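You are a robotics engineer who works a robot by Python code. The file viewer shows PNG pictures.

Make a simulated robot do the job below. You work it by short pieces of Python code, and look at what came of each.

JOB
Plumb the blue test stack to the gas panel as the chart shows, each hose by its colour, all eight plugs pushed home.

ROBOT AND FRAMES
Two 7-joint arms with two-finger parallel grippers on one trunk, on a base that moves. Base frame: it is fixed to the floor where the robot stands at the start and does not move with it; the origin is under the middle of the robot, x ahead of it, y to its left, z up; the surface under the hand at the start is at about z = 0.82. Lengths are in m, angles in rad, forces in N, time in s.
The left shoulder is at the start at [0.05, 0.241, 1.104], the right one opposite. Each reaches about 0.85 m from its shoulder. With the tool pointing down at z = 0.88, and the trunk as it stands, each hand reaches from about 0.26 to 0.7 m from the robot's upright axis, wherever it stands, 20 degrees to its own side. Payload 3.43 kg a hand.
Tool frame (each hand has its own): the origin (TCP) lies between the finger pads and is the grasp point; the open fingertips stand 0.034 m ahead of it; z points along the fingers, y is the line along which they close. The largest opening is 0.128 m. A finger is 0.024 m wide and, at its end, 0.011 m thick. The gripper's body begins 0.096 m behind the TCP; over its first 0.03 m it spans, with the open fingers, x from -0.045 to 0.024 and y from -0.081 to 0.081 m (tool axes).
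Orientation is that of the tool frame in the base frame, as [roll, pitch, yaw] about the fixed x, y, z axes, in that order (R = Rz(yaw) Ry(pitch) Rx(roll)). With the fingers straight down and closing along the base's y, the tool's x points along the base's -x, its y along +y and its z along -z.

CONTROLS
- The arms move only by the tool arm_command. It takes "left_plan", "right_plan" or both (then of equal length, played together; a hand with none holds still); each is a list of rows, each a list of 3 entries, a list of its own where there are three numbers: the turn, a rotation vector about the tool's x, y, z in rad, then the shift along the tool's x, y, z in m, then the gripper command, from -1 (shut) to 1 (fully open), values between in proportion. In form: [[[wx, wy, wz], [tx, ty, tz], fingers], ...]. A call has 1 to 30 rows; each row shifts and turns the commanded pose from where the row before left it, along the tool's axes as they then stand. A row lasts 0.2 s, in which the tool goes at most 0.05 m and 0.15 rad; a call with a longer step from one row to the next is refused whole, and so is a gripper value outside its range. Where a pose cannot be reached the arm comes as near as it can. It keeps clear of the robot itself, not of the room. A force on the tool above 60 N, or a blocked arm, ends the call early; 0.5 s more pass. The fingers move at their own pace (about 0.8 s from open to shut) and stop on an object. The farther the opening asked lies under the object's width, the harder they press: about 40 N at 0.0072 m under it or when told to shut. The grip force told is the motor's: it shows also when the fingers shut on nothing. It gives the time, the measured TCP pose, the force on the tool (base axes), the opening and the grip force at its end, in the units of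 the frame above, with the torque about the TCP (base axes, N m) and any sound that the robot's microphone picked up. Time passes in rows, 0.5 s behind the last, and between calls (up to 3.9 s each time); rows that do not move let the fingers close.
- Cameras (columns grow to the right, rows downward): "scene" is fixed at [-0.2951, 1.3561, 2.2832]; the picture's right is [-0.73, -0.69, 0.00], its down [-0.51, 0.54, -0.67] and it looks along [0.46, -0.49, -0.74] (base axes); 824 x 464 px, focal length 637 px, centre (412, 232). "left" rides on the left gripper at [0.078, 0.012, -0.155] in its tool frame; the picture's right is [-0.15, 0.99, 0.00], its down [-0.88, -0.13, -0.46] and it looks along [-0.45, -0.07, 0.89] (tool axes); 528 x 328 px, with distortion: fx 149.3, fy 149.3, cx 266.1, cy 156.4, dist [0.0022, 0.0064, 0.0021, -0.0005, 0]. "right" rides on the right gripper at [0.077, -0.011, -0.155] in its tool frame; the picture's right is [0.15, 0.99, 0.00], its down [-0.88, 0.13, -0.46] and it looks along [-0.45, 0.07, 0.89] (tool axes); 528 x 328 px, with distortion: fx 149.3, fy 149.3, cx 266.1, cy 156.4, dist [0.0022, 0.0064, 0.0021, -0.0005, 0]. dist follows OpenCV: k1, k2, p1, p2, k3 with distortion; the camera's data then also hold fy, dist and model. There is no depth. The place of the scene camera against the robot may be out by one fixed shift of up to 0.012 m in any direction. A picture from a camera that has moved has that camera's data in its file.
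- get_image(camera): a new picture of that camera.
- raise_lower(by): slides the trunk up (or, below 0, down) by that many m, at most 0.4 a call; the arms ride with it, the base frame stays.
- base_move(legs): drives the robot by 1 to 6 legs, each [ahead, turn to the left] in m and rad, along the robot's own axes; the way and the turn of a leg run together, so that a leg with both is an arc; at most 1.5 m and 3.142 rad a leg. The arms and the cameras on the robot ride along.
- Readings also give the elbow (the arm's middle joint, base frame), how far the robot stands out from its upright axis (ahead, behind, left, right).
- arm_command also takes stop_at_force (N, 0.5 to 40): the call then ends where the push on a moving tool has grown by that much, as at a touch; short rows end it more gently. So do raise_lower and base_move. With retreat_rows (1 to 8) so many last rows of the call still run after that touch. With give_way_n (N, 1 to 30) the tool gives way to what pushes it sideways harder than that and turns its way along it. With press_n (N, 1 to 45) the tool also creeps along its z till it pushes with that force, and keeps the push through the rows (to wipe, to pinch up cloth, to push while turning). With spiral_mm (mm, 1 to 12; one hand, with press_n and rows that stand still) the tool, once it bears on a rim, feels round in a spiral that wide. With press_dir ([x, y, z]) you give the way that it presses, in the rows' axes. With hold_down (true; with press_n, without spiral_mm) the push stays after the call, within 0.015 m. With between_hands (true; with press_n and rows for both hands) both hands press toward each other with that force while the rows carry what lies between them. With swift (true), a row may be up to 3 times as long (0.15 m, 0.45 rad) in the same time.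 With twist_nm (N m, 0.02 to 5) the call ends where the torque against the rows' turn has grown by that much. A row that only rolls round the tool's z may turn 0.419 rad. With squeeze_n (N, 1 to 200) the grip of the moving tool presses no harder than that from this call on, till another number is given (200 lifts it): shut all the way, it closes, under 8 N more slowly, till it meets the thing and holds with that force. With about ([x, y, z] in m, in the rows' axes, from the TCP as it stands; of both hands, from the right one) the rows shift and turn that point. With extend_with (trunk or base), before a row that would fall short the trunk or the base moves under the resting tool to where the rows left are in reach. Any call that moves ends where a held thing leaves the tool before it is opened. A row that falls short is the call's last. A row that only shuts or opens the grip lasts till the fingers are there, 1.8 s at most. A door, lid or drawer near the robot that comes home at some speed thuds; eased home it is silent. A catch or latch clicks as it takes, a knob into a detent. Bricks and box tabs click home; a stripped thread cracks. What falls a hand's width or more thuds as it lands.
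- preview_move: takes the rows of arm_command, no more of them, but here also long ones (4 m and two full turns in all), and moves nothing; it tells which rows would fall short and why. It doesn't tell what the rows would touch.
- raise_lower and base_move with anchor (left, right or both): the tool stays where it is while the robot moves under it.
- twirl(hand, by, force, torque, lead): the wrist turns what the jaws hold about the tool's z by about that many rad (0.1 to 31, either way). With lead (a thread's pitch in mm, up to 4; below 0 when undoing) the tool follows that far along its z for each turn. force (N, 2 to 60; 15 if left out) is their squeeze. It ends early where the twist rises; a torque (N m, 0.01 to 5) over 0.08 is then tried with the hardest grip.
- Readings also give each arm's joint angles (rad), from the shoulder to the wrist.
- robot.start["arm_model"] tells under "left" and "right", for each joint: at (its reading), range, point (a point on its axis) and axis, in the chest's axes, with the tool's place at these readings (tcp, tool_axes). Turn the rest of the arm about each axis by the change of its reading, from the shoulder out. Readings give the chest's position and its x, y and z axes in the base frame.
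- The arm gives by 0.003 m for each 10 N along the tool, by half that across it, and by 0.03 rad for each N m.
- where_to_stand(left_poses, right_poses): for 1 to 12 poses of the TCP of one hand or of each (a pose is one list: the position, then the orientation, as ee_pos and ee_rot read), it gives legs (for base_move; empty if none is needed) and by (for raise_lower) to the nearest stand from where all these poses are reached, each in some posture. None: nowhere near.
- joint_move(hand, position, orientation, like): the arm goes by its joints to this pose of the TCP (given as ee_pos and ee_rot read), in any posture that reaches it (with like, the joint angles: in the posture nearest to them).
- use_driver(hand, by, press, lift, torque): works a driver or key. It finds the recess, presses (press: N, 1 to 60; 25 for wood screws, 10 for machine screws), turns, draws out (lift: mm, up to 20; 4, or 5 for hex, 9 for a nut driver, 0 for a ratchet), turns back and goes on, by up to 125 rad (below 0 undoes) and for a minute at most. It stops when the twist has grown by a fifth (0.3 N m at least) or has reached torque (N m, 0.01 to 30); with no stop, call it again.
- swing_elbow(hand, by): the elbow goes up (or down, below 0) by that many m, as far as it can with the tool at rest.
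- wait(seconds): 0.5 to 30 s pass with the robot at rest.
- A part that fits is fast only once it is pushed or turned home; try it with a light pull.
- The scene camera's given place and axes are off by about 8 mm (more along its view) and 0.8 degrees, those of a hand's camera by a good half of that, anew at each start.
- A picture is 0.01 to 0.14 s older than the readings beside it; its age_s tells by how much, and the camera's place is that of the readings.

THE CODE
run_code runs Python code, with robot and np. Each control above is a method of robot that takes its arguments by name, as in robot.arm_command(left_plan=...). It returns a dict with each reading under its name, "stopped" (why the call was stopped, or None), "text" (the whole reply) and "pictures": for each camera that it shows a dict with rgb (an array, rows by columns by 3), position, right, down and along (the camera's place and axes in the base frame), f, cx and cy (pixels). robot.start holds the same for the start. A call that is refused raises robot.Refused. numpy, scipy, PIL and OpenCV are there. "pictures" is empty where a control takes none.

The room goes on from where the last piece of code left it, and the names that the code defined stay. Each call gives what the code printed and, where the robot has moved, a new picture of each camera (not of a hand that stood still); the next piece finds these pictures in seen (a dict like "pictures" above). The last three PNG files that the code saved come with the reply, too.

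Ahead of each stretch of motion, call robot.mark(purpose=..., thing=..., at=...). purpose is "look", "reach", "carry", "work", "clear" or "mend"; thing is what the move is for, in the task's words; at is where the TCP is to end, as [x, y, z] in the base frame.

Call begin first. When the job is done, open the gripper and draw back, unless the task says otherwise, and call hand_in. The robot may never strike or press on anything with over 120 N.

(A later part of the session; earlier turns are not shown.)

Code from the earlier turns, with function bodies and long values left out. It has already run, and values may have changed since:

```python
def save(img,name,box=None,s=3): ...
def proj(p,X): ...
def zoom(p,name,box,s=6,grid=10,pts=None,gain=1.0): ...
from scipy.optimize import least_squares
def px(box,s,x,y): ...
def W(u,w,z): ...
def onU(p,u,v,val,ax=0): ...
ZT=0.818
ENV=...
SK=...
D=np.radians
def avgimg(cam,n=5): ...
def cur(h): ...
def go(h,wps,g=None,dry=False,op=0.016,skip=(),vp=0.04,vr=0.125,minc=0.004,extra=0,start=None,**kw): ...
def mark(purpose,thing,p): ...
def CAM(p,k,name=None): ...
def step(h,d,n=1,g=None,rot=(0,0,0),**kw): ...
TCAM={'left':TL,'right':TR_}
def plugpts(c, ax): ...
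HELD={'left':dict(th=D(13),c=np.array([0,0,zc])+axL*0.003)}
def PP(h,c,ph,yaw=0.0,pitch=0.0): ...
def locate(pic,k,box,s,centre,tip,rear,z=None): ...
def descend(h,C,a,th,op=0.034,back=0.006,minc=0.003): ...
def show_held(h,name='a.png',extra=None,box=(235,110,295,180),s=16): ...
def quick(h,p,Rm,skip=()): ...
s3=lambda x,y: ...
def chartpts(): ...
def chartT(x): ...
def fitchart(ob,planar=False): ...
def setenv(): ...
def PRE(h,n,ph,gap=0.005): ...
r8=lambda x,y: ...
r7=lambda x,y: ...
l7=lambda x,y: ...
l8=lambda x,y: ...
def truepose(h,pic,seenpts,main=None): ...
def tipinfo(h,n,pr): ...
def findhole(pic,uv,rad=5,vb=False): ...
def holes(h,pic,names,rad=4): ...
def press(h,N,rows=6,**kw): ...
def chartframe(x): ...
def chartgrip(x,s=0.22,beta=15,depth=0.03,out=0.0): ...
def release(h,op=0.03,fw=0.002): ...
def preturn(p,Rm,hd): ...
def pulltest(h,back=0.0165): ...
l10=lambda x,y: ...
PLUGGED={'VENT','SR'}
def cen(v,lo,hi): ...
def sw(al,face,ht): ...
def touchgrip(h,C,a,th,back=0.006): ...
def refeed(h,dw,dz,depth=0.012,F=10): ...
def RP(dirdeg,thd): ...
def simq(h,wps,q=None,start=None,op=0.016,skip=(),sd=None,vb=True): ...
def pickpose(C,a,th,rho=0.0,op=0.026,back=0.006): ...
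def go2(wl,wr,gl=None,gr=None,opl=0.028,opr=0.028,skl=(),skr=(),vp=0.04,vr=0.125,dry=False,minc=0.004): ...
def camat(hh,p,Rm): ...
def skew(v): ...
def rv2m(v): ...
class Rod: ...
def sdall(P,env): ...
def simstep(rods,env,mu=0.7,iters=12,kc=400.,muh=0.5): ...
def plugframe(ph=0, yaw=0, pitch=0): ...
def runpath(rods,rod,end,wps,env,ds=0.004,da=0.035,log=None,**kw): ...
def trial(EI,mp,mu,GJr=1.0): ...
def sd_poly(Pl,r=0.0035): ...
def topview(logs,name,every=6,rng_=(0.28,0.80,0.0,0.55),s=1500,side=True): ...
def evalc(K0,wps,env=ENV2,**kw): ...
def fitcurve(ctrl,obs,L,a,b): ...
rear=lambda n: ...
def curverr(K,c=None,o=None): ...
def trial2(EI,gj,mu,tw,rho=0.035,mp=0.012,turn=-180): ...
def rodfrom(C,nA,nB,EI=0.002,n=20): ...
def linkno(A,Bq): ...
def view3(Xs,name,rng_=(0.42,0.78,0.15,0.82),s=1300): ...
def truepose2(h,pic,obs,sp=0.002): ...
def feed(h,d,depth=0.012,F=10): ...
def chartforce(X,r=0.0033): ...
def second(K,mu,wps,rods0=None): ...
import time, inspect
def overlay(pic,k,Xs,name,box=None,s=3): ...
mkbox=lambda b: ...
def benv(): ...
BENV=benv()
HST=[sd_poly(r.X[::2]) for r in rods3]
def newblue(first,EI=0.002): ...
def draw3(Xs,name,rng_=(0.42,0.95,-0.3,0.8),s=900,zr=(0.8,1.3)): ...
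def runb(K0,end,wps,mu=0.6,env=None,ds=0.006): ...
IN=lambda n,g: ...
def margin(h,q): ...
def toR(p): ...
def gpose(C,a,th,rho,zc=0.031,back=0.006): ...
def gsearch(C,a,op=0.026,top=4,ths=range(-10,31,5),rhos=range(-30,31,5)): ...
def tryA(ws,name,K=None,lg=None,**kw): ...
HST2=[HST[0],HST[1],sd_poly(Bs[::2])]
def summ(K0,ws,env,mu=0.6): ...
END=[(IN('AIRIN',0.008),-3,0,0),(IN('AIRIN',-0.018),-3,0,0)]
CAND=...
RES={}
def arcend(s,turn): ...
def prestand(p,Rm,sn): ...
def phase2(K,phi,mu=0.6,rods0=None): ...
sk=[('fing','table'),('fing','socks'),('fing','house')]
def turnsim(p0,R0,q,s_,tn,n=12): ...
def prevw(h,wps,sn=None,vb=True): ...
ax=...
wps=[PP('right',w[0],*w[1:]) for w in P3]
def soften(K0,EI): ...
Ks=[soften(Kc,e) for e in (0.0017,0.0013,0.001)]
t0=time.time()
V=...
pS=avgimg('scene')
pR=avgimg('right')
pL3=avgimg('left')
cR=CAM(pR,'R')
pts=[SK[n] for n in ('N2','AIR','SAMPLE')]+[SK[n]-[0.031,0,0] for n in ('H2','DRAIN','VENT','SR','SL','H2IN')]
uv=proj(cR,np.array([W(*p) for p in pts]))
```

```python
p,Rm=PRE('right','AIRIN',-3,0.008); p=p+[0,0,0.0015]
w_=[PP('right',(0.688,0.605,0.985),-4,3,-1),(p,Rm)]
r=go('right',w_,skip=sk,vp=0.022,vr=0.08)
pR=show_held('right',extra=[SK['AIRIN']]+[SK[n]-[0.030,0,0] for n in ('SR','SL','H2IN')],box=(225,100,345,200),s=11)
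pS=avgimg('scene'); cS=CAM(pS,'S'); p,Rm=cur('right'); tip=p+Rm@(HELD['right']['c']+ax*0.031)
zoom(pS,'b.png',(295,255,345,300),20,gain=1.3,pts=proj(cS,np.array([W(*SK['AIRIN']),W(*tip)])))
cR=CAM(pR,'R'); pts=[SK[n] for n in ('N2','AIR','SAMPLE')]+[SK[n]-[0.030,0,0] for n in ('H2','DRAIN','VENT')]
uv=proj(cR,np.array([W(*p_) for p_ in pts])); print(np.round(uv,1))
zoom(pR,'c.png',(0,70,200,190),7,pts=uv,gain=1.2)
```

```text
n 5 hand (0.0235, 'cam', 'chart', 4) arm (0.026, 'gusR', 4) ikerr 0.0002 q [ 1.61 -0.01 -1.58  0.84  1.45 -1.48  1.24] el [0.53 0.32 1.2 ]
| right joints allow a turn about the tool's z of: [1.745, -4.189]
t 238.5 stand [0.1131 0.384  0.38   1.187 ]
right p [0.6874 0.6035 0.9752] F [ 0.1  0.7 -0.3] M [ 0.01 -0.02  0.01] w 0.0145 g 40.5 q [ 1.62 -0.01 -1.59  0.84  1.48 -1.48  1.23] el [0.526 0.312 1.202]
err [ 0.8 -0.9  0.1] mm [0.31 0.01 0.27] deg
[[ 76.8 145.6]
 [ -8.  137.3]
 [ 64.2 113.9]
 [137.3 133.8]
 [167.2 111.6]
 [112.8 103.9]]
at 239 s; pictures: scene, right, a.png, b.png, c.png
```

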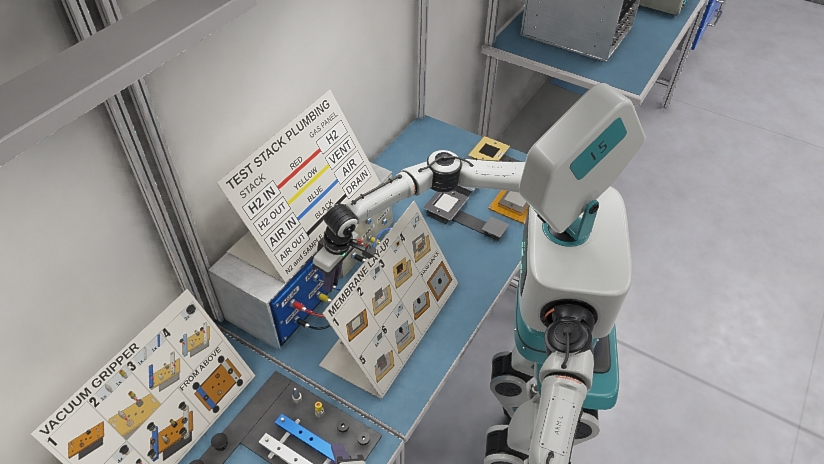

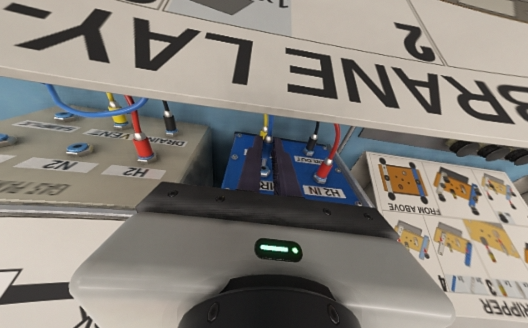

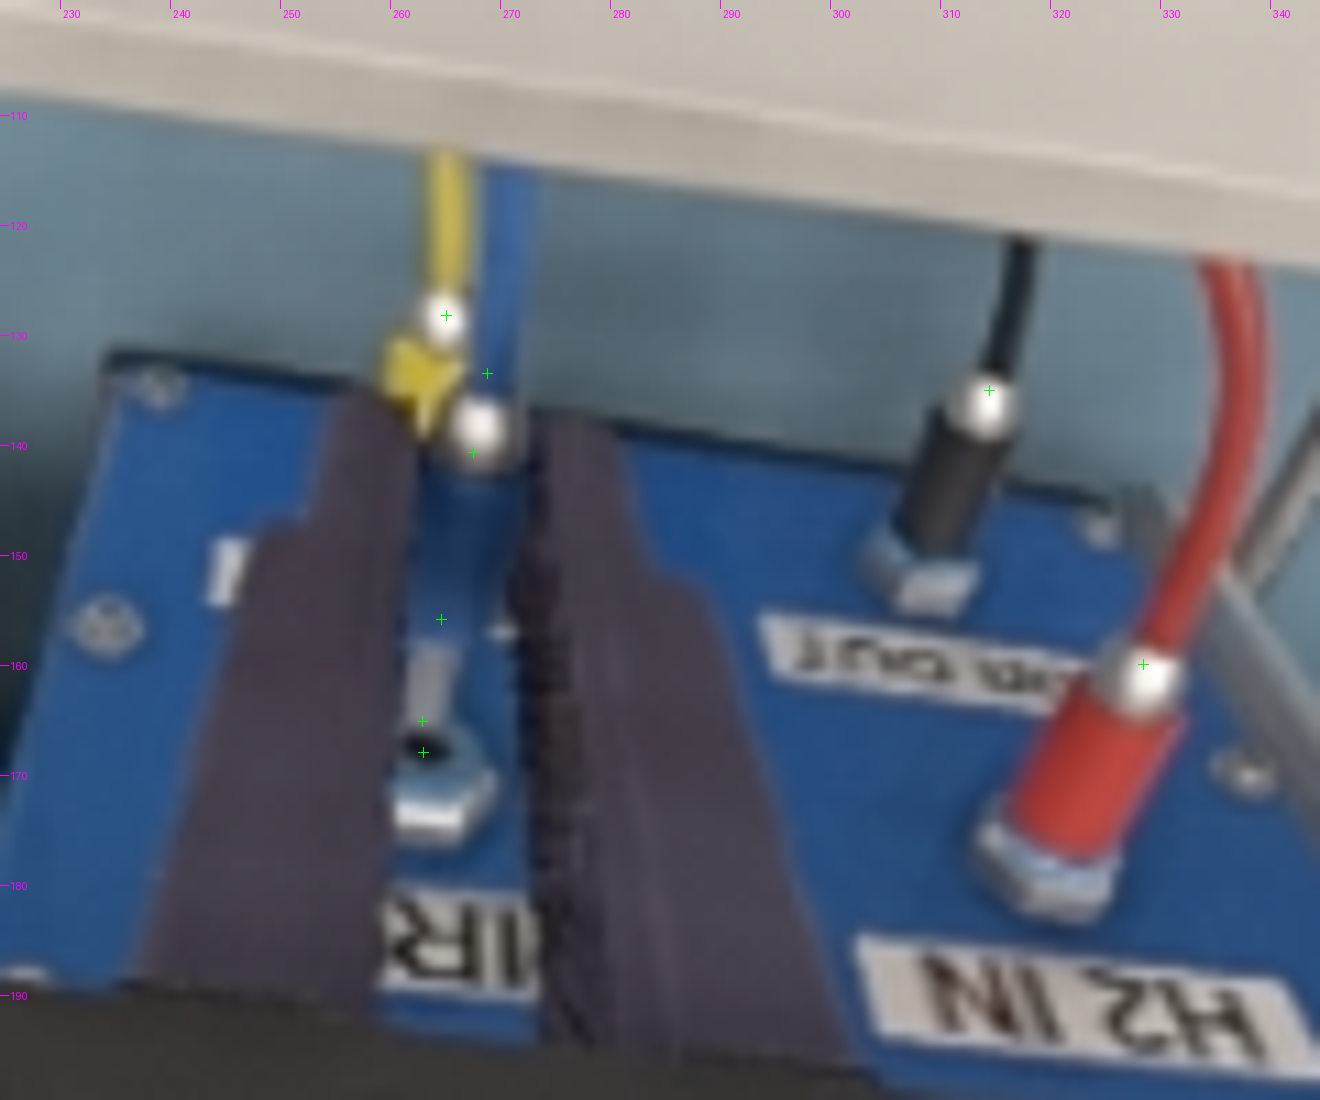

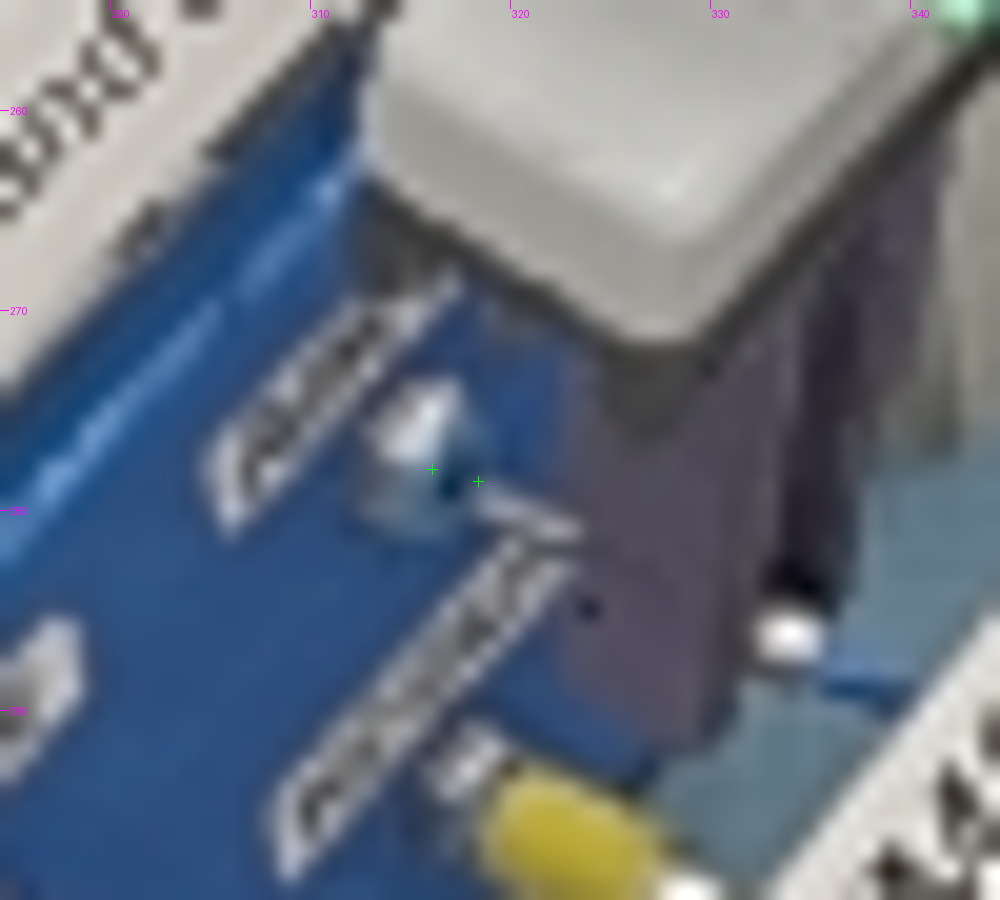

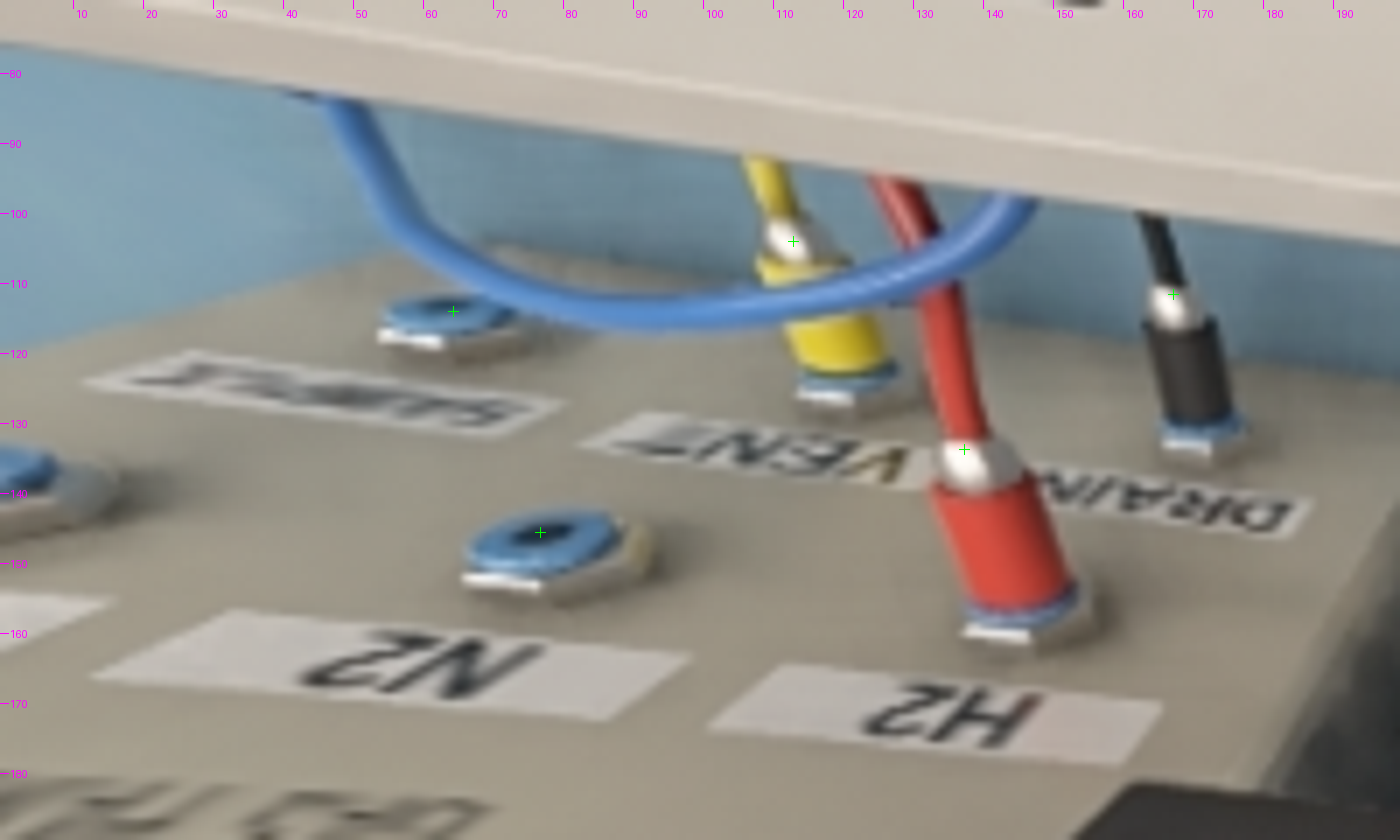

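```python
bA=(225,100,345,200); bC=(0,70,200,190)
obs=[(SK['AIRIN'],px(bA,11,424,747),0.15),(SK['N2'],px(bC,7,543,535),0.4),(SK['SR']-[0.029,0,0],px(bA,11,444,318),0.7),(SK['SL']-[0.029,0,0],px(bA,11,985,402),0.7),(SK['H2IN']-[0.029,0,0],px(bA,11,1138,675),0.7),(SK['DRAIN']-[0.029,0,0],px(bC,7,1173,303),0.7),(SK['H2']-[0.029,0,0],px(bC,7,975,462),0.7)]
pr=truepose2('right',pR,obs); d=tipinfo('right','AIRIN',pr)
zoom(pR,'a.png',(252,150,277,180),32,gain=1.6)
zoom(avgimg('scene',10),'b.png',(308,270,330,288),44,gain=1.6)
```

```text
cam corr [-0.4  0.3 -1.  -0.5  1.9  3.2] res [-0.   1.1  0.5 -0.2  0.   0.2 -0.2 -1.3 -0.  -1.4  0.5 -0.7 -1.1 -1.3]
socket-tip mm [ 6.9  1.3 -2.2] axis [1.    0.007 0.001]
at 239 s; pictures: a.png, b.png
```

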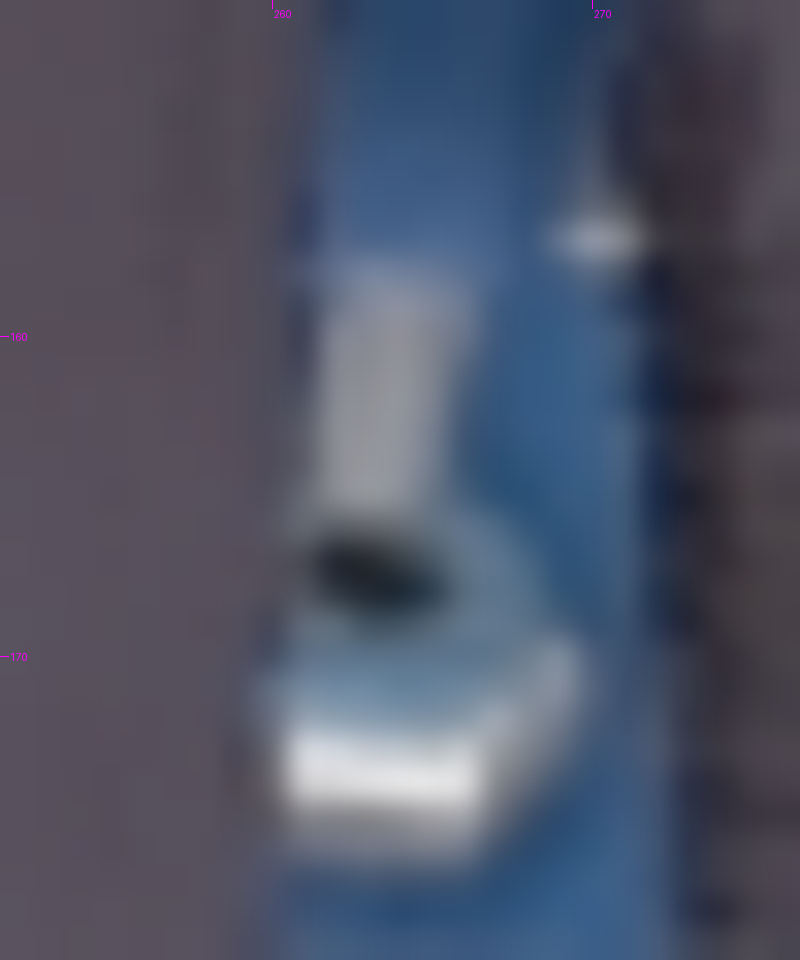

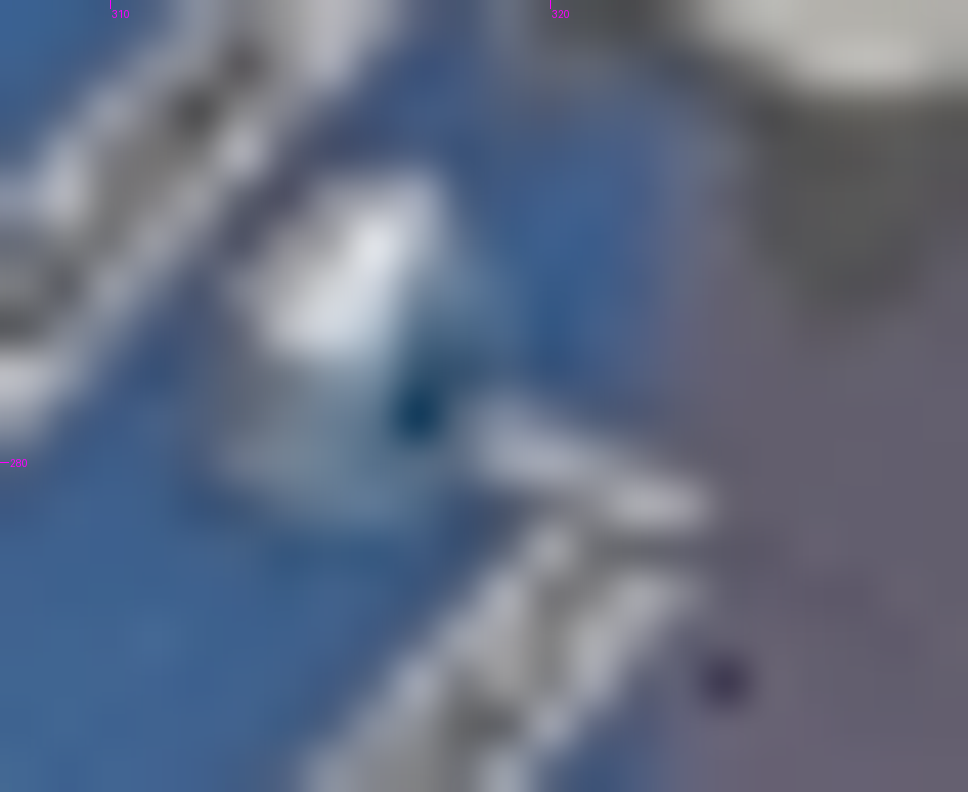

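```python
mark('work','blue hose plug into stack AIR IN',PRE('right','AIRIN',-3,-0.018)[0])
pA=cur('right')[0]
r=feed('right',(0.0047,0.0007,0.0003),F=10)
pR=show_held('right',box=(240,120,295,190),s=14)
```

```text
STOPPED: stopped in row 7 (right hand): the force on the tool changed by as much as was asked; the commanded pose now lies on the row's line, as far along as the tool got
| right joints allow a turn about the tool's z of: [1.745, -4.189]
| stopped in row 7 (right hand): the force on the tool changed by as much as was asked; the commanded pose now lies on the row's line, as far along as the tool got
t 240.6 stand [0.1128 0.384  0.38   1.187 ]
right p [0.6933 0.6048 0.9743] F [-2.3  0.4  0.6] M [-0.02  0.1  -0.01] w 0.0145 g 40.4 q [ 1.61 -0.03 -1.58  0.78  1.48 -1.48  1.18] el [0.523 0.32  1.195]
went [ 5.9  1.3 -0.9] depth 1.2
at 241 s; pictures: scene, right, a.png
```

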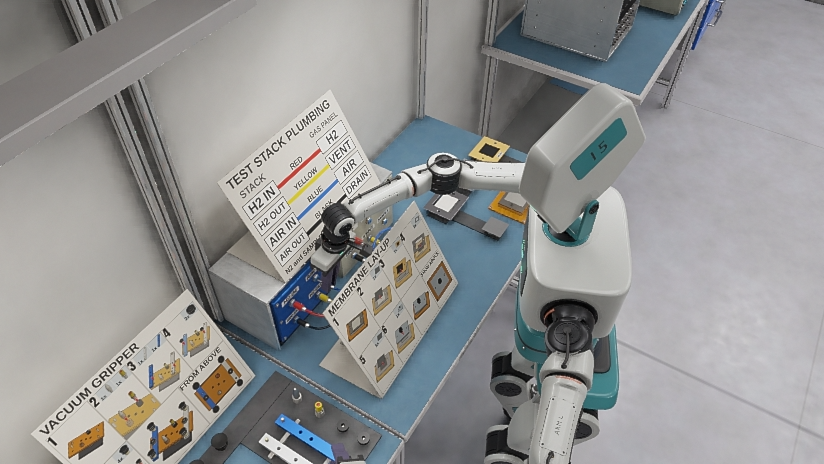

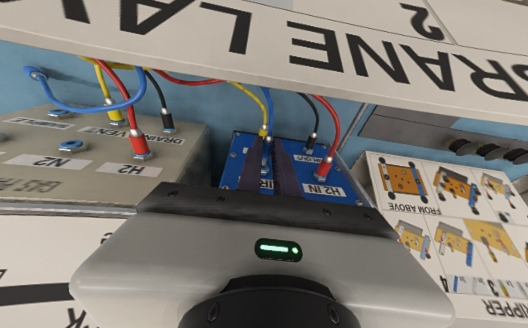

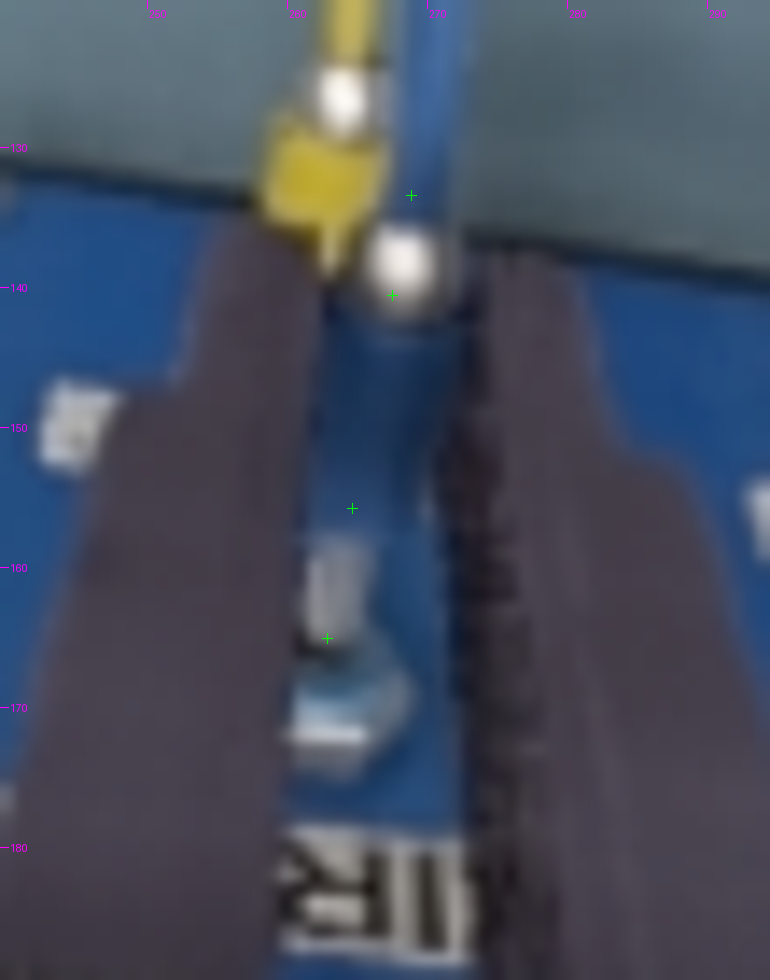

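```python
pR=avgimg('right',10)
zoom(pR,'a.png',(252,150,277,180),32,gain=1.6)
np.set_printoptions(linewidth=200)
g=pR['rgb'].astype(float).mean(2); print(np.arange(258,270)); 
for y in range(157,174): print(y,np.round(g[y,258:270]).astype(int))
```

```text
[258 259 260 261 262 263 264 265 266 267 268 269]
157 [43 42 42 38 56 58 60 61 59 53 45 46]
158 [44 43 44 51 68 82 81 75 65 58 50 53]
159 [44 44 42 42 76 91 97 88 70 51 50 53]
160 [ 44  44  41  44 106  95  97  86  69  49  50  53]
161 [ 45  44  41  46 109  97 100  87  61  47  49  53]
162 [ 45  44  42  59 111 103 101  88  52  44  48  51]
163 [ 45  44  42  63 111 106  98  83  47  41  47  50]
164 [ 45  45  41  51 107 106  91  83  53  42  42  47]
165 [45 45 39 29 75 86 75 66 61 53 42 45]
166 [45 44 41 22 27 36 43 53 61 61 47 44]
167 [45 45 43 43 45 36 41 55 62 62 55 43]
168 [45 45 42 54 55 54 54 59 64 73 75 52]
169 [45 44 40 80 74 69 70 78 86 83 84 61]
170 [ 45  43  45 112 126 118 108  99  90  88  82  57]
171 [ 46  43  54 128 149 144 123 110  85  81  69  49]
172 [ 47  47  76 138 163 170 169 165  98  68  50  46]
173 [47 45 49 75 82 85 90 93 68 47 38 44]
at 241 s; pictures: a.png
```

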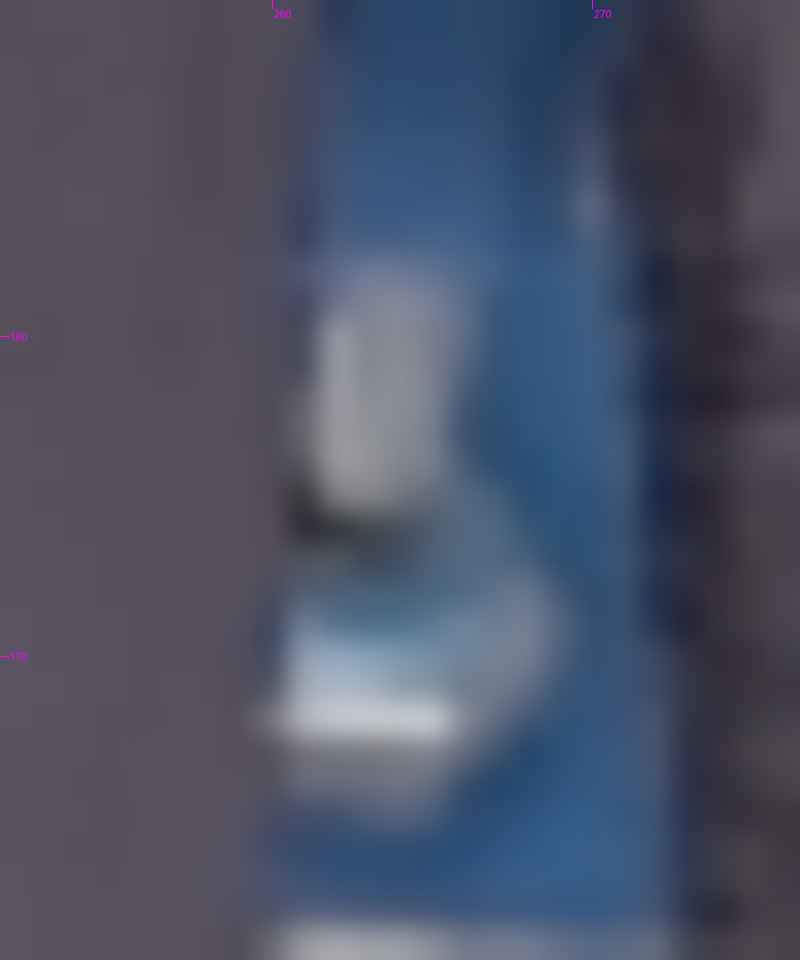

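```python
mark('mend','blue hose plug into stack AIR IN',PRE('right','AIRIN',-3,-0.018)[0])
pB=cur('right')[0]
r=refeed('right',-0.0009,0.0026,F=12)
pR=avgimg('right',8); zoom(pR,'a.png',(245,135,285,180),22,gain=1.6)
```

```text
| right joints allow a turn about the tool's z of: [1.745, -4.014]
t 242.3 stand [0.1129 0.384  0.38   1.187 ]
right p [0.7032 0.6032 0.9775] F [-2.9  0.9 -0.4] M [0.   0.15 0.04] w 0.0145 g 40.1 q [ 1.61 -0.05 -1.57  0.71  1.47 -1.48  1.14] el [0.521 0.327 1.198]
went [ 9.9 -1.6  3.2]
at 242 s; pictures: scene, right, a.png
```

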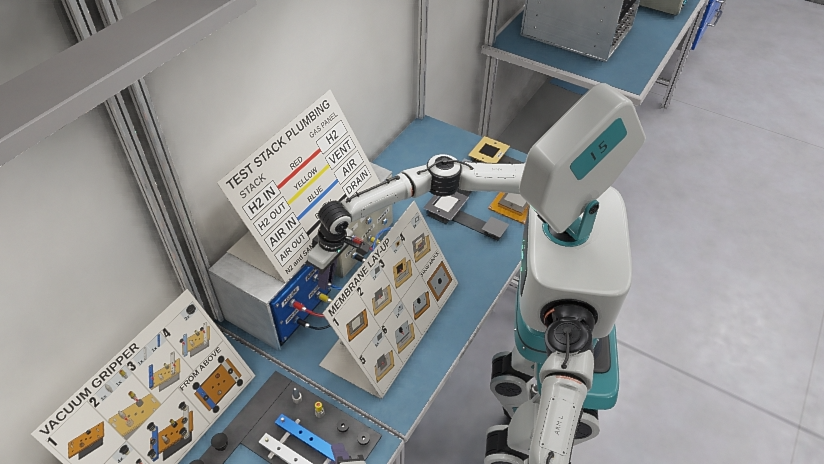

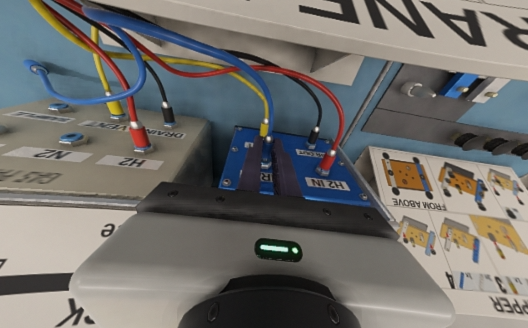

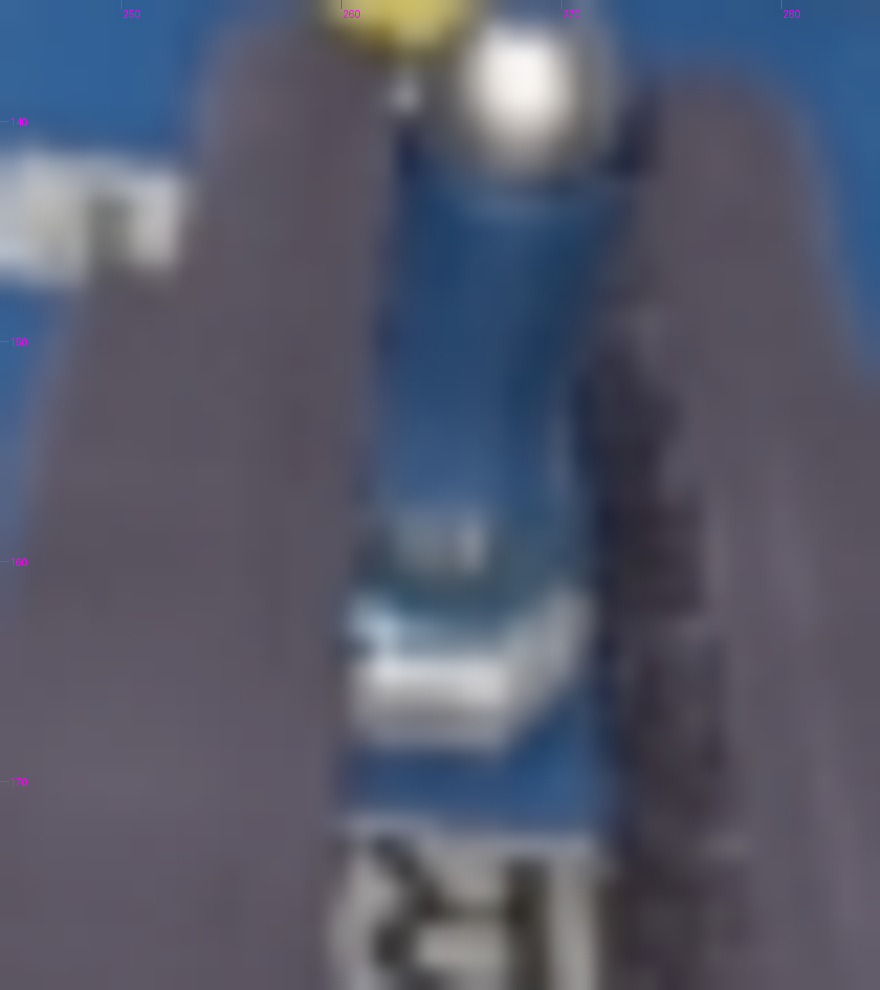

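```python
mark('work','blue hose plug into stack AIR IN',PRE('right','AIRIN',-3,-0.018)[0])
r=press('right',28); print('total',np.round((cur('right')[0]-pB)*1000,1))
pR=avgimg('right',8); zoom(pR,'a.png',(245,125,285,175),20,gain=1.6)
```

```text
| right joints allow a turn about the tool's z of: [1.92, -4.014]
| heard: snap
t 243.9 stand [0.1099 0.3837 0.38   1.187 ]
right p [0.7114 0.6042 0.9784] F [-28.1  -7.1  -1. ] M [-0.2   0.63 -0.26] w 0.0145 g 39.5 q [ 1.61 -0.14 -1.55  0.5   1.49 -1.5   1.02] el [0.507 0.352 1.198]
went [8.2 1.  0.9]
total [18.1 -0.6  4.1]
at 244 s; pictures: scene, right, a.png
```

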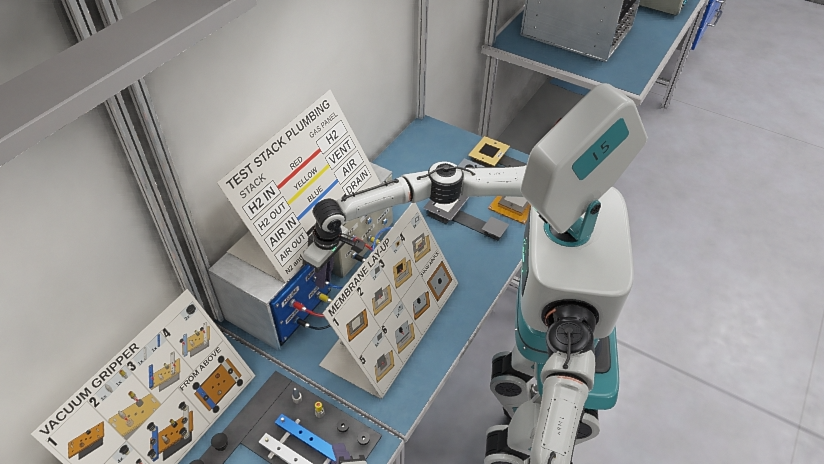

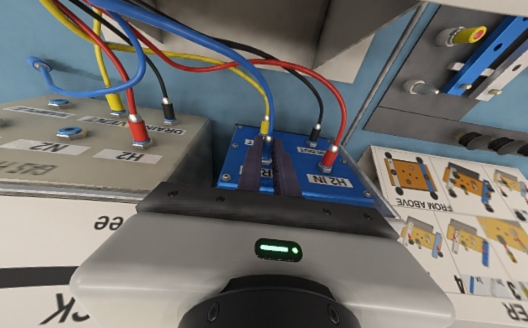

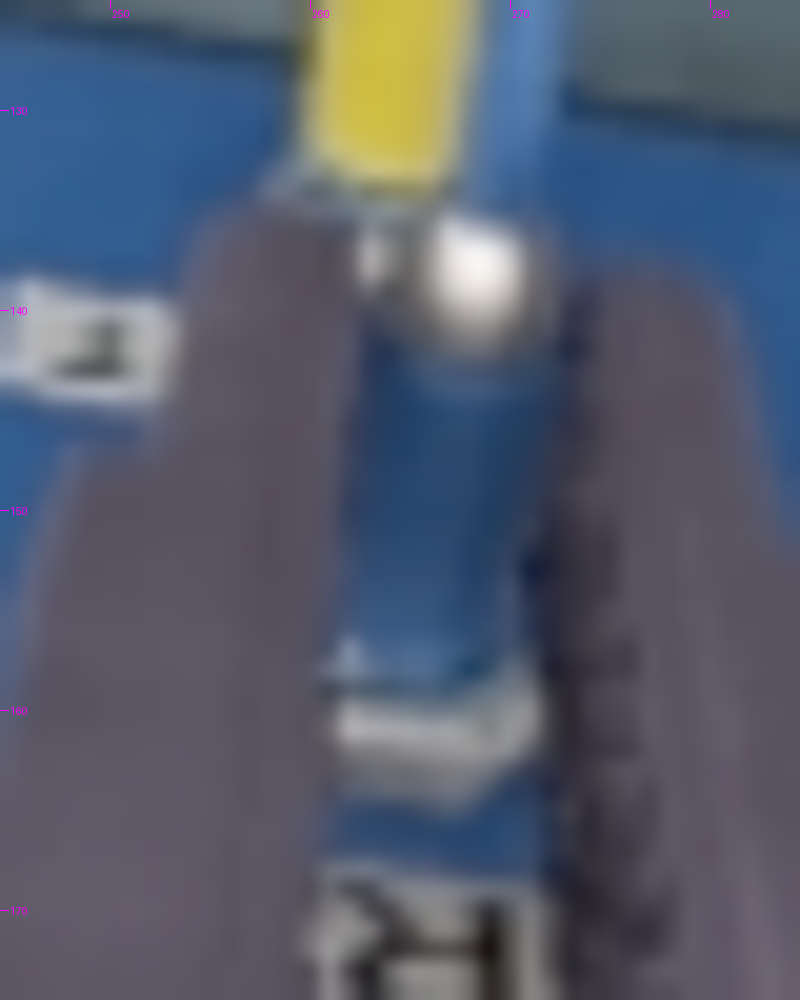

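```python
r=pulltest('right',0.018)
pR=avgimg('right',8); zoom(pR,'a.png',(245,125,285,175),16,gain=1.6); save(pR['rgb'],'b.png',s=3); pRa=pR
```

```text
| right joints allow a turn about the tool's z of: [1.92, -4.014]
t 244.9 stand [0.1138 0.384  0.38   1.1875]
right p [0.7102 0.6024 0.977 ] F [ 3.3  3.  -0.8] M [0.09 0.02 0.06] w 0.0145 g 40.3 q [ 1.61 -0.06 -1.56  0.68  1.45 -1.48  1.12] el [0.519 0.327 1.198]
went [-1.2 -1.8 -1.4]
at 245 s; pictures: scene, a.png, b.png
```

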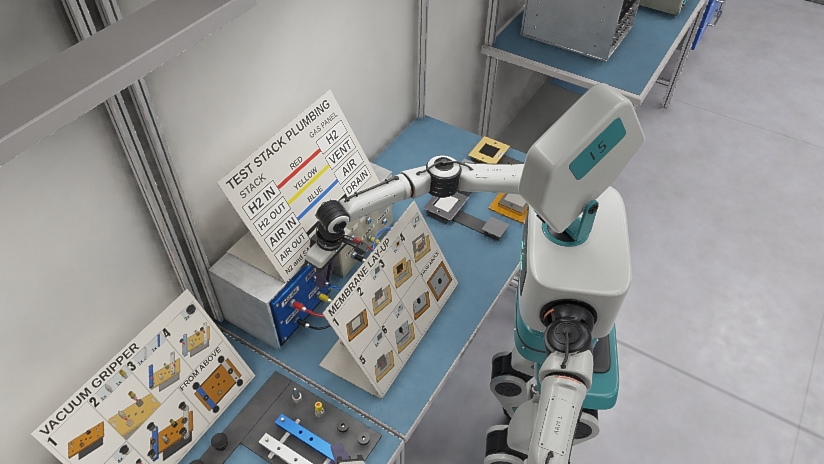

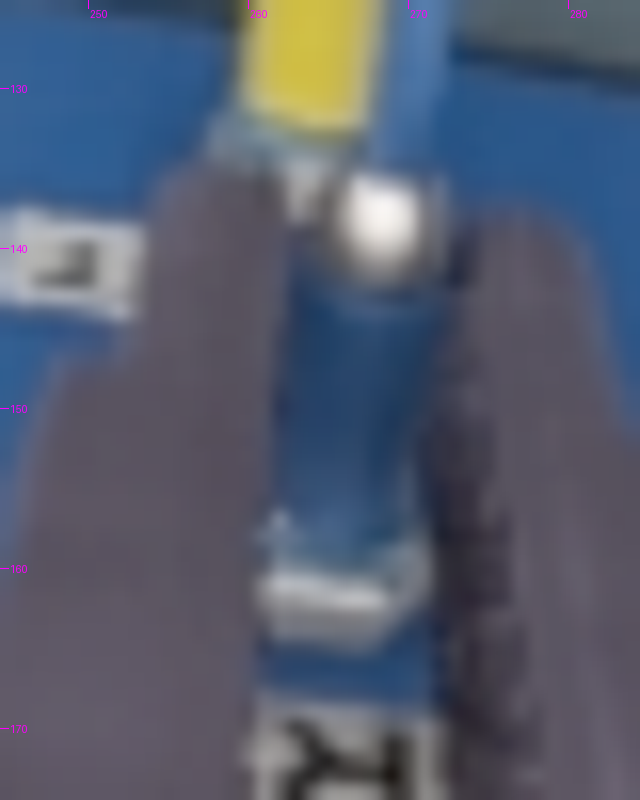

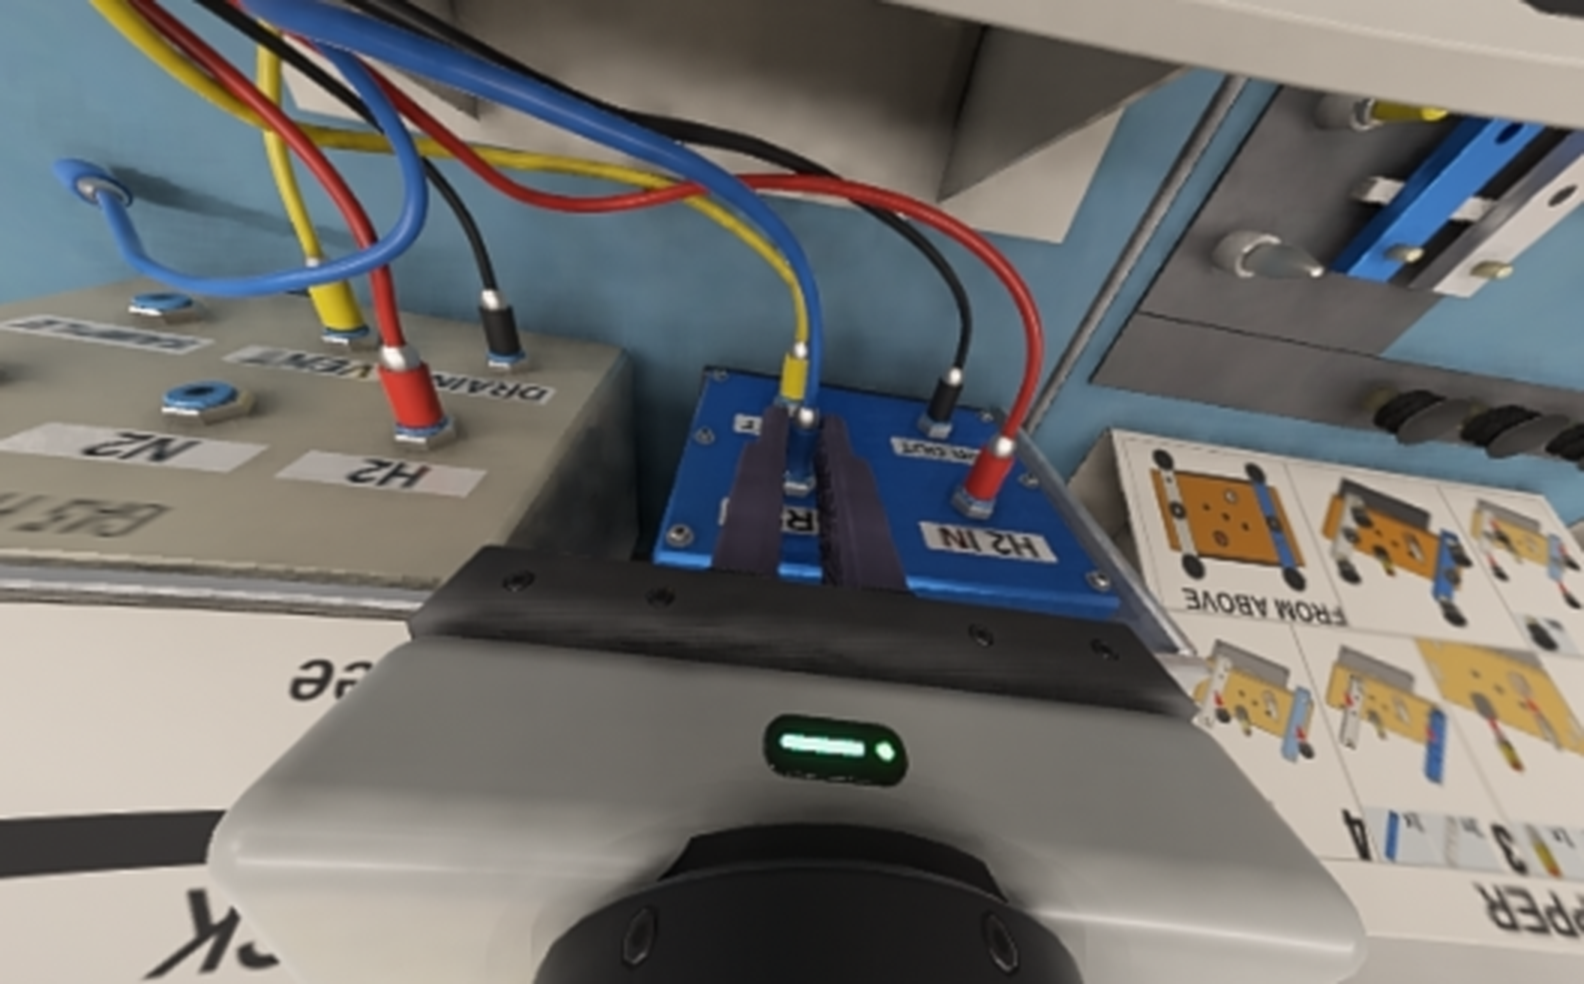

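```python
p1=cur('right')[0]; r=step('right',(-0.002,0,0),2); print(np.round((cur('right')[0]-p1)*1000,1))
pRa=avgimg('right',8); cRa=CAM(pRa,'R')
zoom(pRa,'a.png',(245,125,285,175),14,gain=1.6)
zoom(pRa,'b.png',(5,40,75,105),14,gain=1.4)
for z in (0.83,0.84,0.85): print(np.round(onU(cRa,27,58,z,2),3),np.round(onU(cRa,33,63,z+0.012,2),3))
```

```text
| right joints allow a turn about the tool's z of: [1.745, -4.014]
t 245.5 stand [0.1137 0.3839 0.38   1.1875]
right p [0.71   0.6024 0.9769] F [ 6.2  4.2 -0.1] M [ 0.08 -0.12  0.01] w 0.0145 g 40.1 q [ 1.61 -0.06 -1.56  0.69  1.45 -1.48  1.13] el [0.523 0.33  1.2  ]
[-0.2  0.  -0.1]
[0.687 0.234 0.83 ] [0.689 0.251 0.842]
[0.684 0.246 0.84 ] [0.686 0.263 0.852]
[0.681 0.258 0.85 ] [0.683 0.274 0.862]
at 246 s; pictures: scene, a.png, b.png
```

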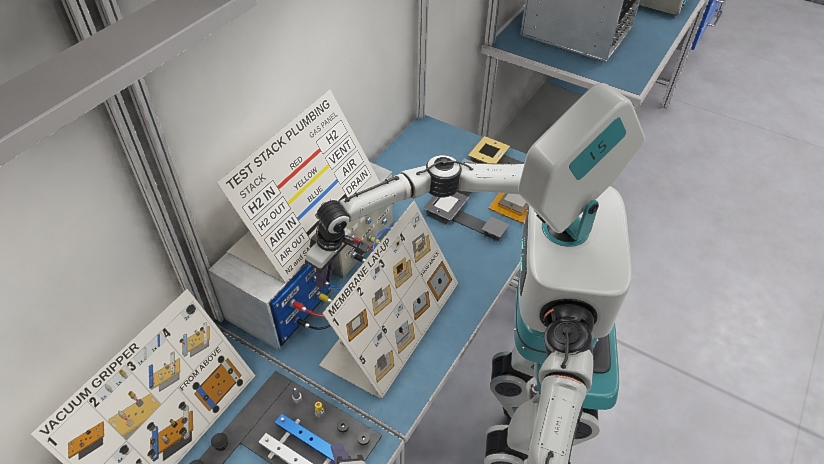

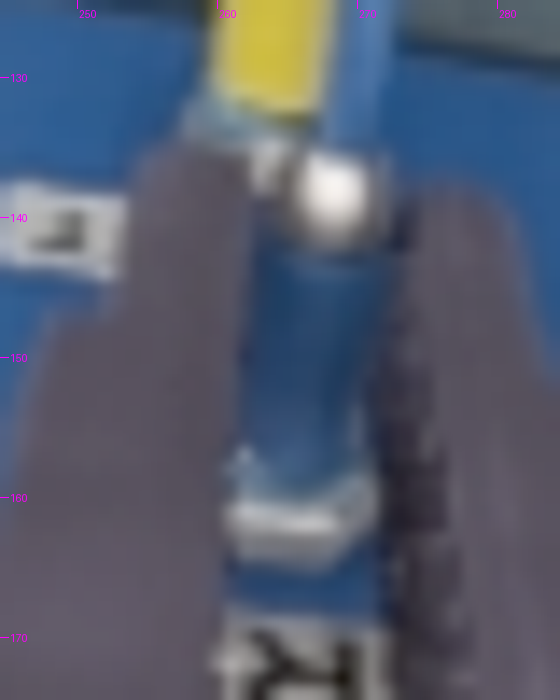

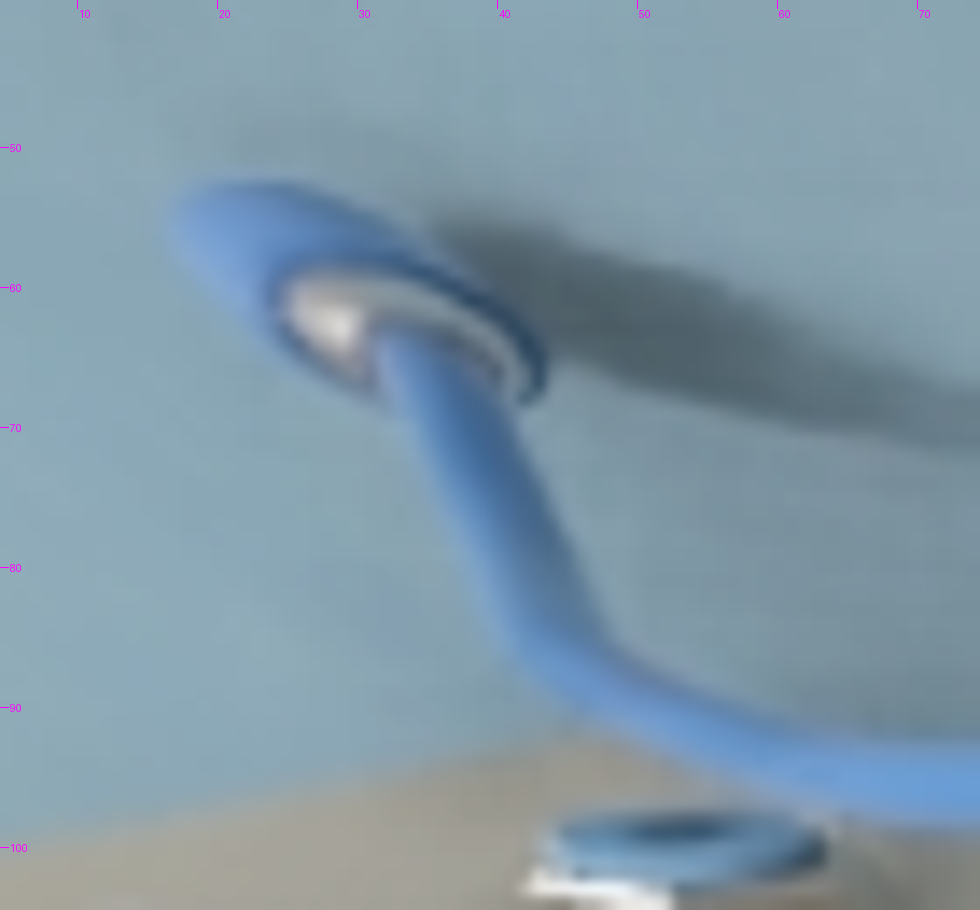

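```python
PLUGGED.add('AIRIN')
bB=(5,40,75,105)
def plugax(x): return np.array([np.cos(x[3])*np.cos(x[4]),np.sin(x[3])*np.cos(x[4]),-np.sin(x[4])])
def fitplug(ob,x0,table=True,prior=None):
    def f(x):
        a=plugax(x); r=[]
        for c,s,uv,sg in ob: r+=list((proj(c,W(*(x[:3]+a*s)))[0]-np.array(uv))/sg)
        if table: r.append((x[2]+a[2]*0.031-0.0025*np.cos(x[4])-ZT)/0.0007)
        if prior is not None: r+=list((x-x0)/prior)
        return np.array(r)
    s=least_squares(f,x0,x_scale=[1e-3]*3+[.02,.02]); cov=np.linalg.pinv(s.jac.T@s.jac)
    print('C',np.round(s.x[:3],4),'yaw',round(np.degrees(s.x[3]),1),'pitch',round(np.degrees(s.x[4]),1),'sd mm',np.round(np.sqrt(np.diag(cov))[:3]*1000,1),'deg',np.round(np.degrees(np.sqrt(np.diag(cov))[3:]),1),'res',np.round(s.fun,1)); return s.x
obA=[(cRa,-0.013,px(bB,14,408,333),0.7),(cRa,0.013,px(bB,14,298,258),1.0),(cRa,-0.022,px(bB,14,440,358),0.8)]
xb=fitplug(obA,np.array([0.684,0.245,0.84,D(-100),D(35)]))
ENV['hoses']=lambda P:np.minimum.reduce([f(P) for f in HST2])
gsearch(xb[:3],plugax(xb),ths=range(0,26,5),rhos=range(-10,41,5))
```

```text
C [0.6877 0.2443 0.8382] yaw -93.0 pitch 33.6 sd mm [1.1 2.1 1.2] deg [3.2 2.1] res [-0.3 -0.1  0.1  0.   0.3  0.1 -0. ]
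[0.688 0.244 0.838] [-0.04 -0.83 -0.55]
    (0.025, 0, 40, np.float64(0.0006), 'fing', 'socks')
    (0.024, 5, 40, np.float64(0.0012), 'fing', 'socks')
    (0.024, 10, 40, np.float64(0.0018), 'fing', 'socks')
    (0.022, 15, 35, np.float64(0.0039), 'fing', 'socks')
    (0.02, 20, 25, np.float64(0.0079), 'fing', 'socks')
    (0.02, 25, 25, np.float64(0.0088), 'fing', 'socks')
at 246 s; pictures: none, as the robot has not moved
```

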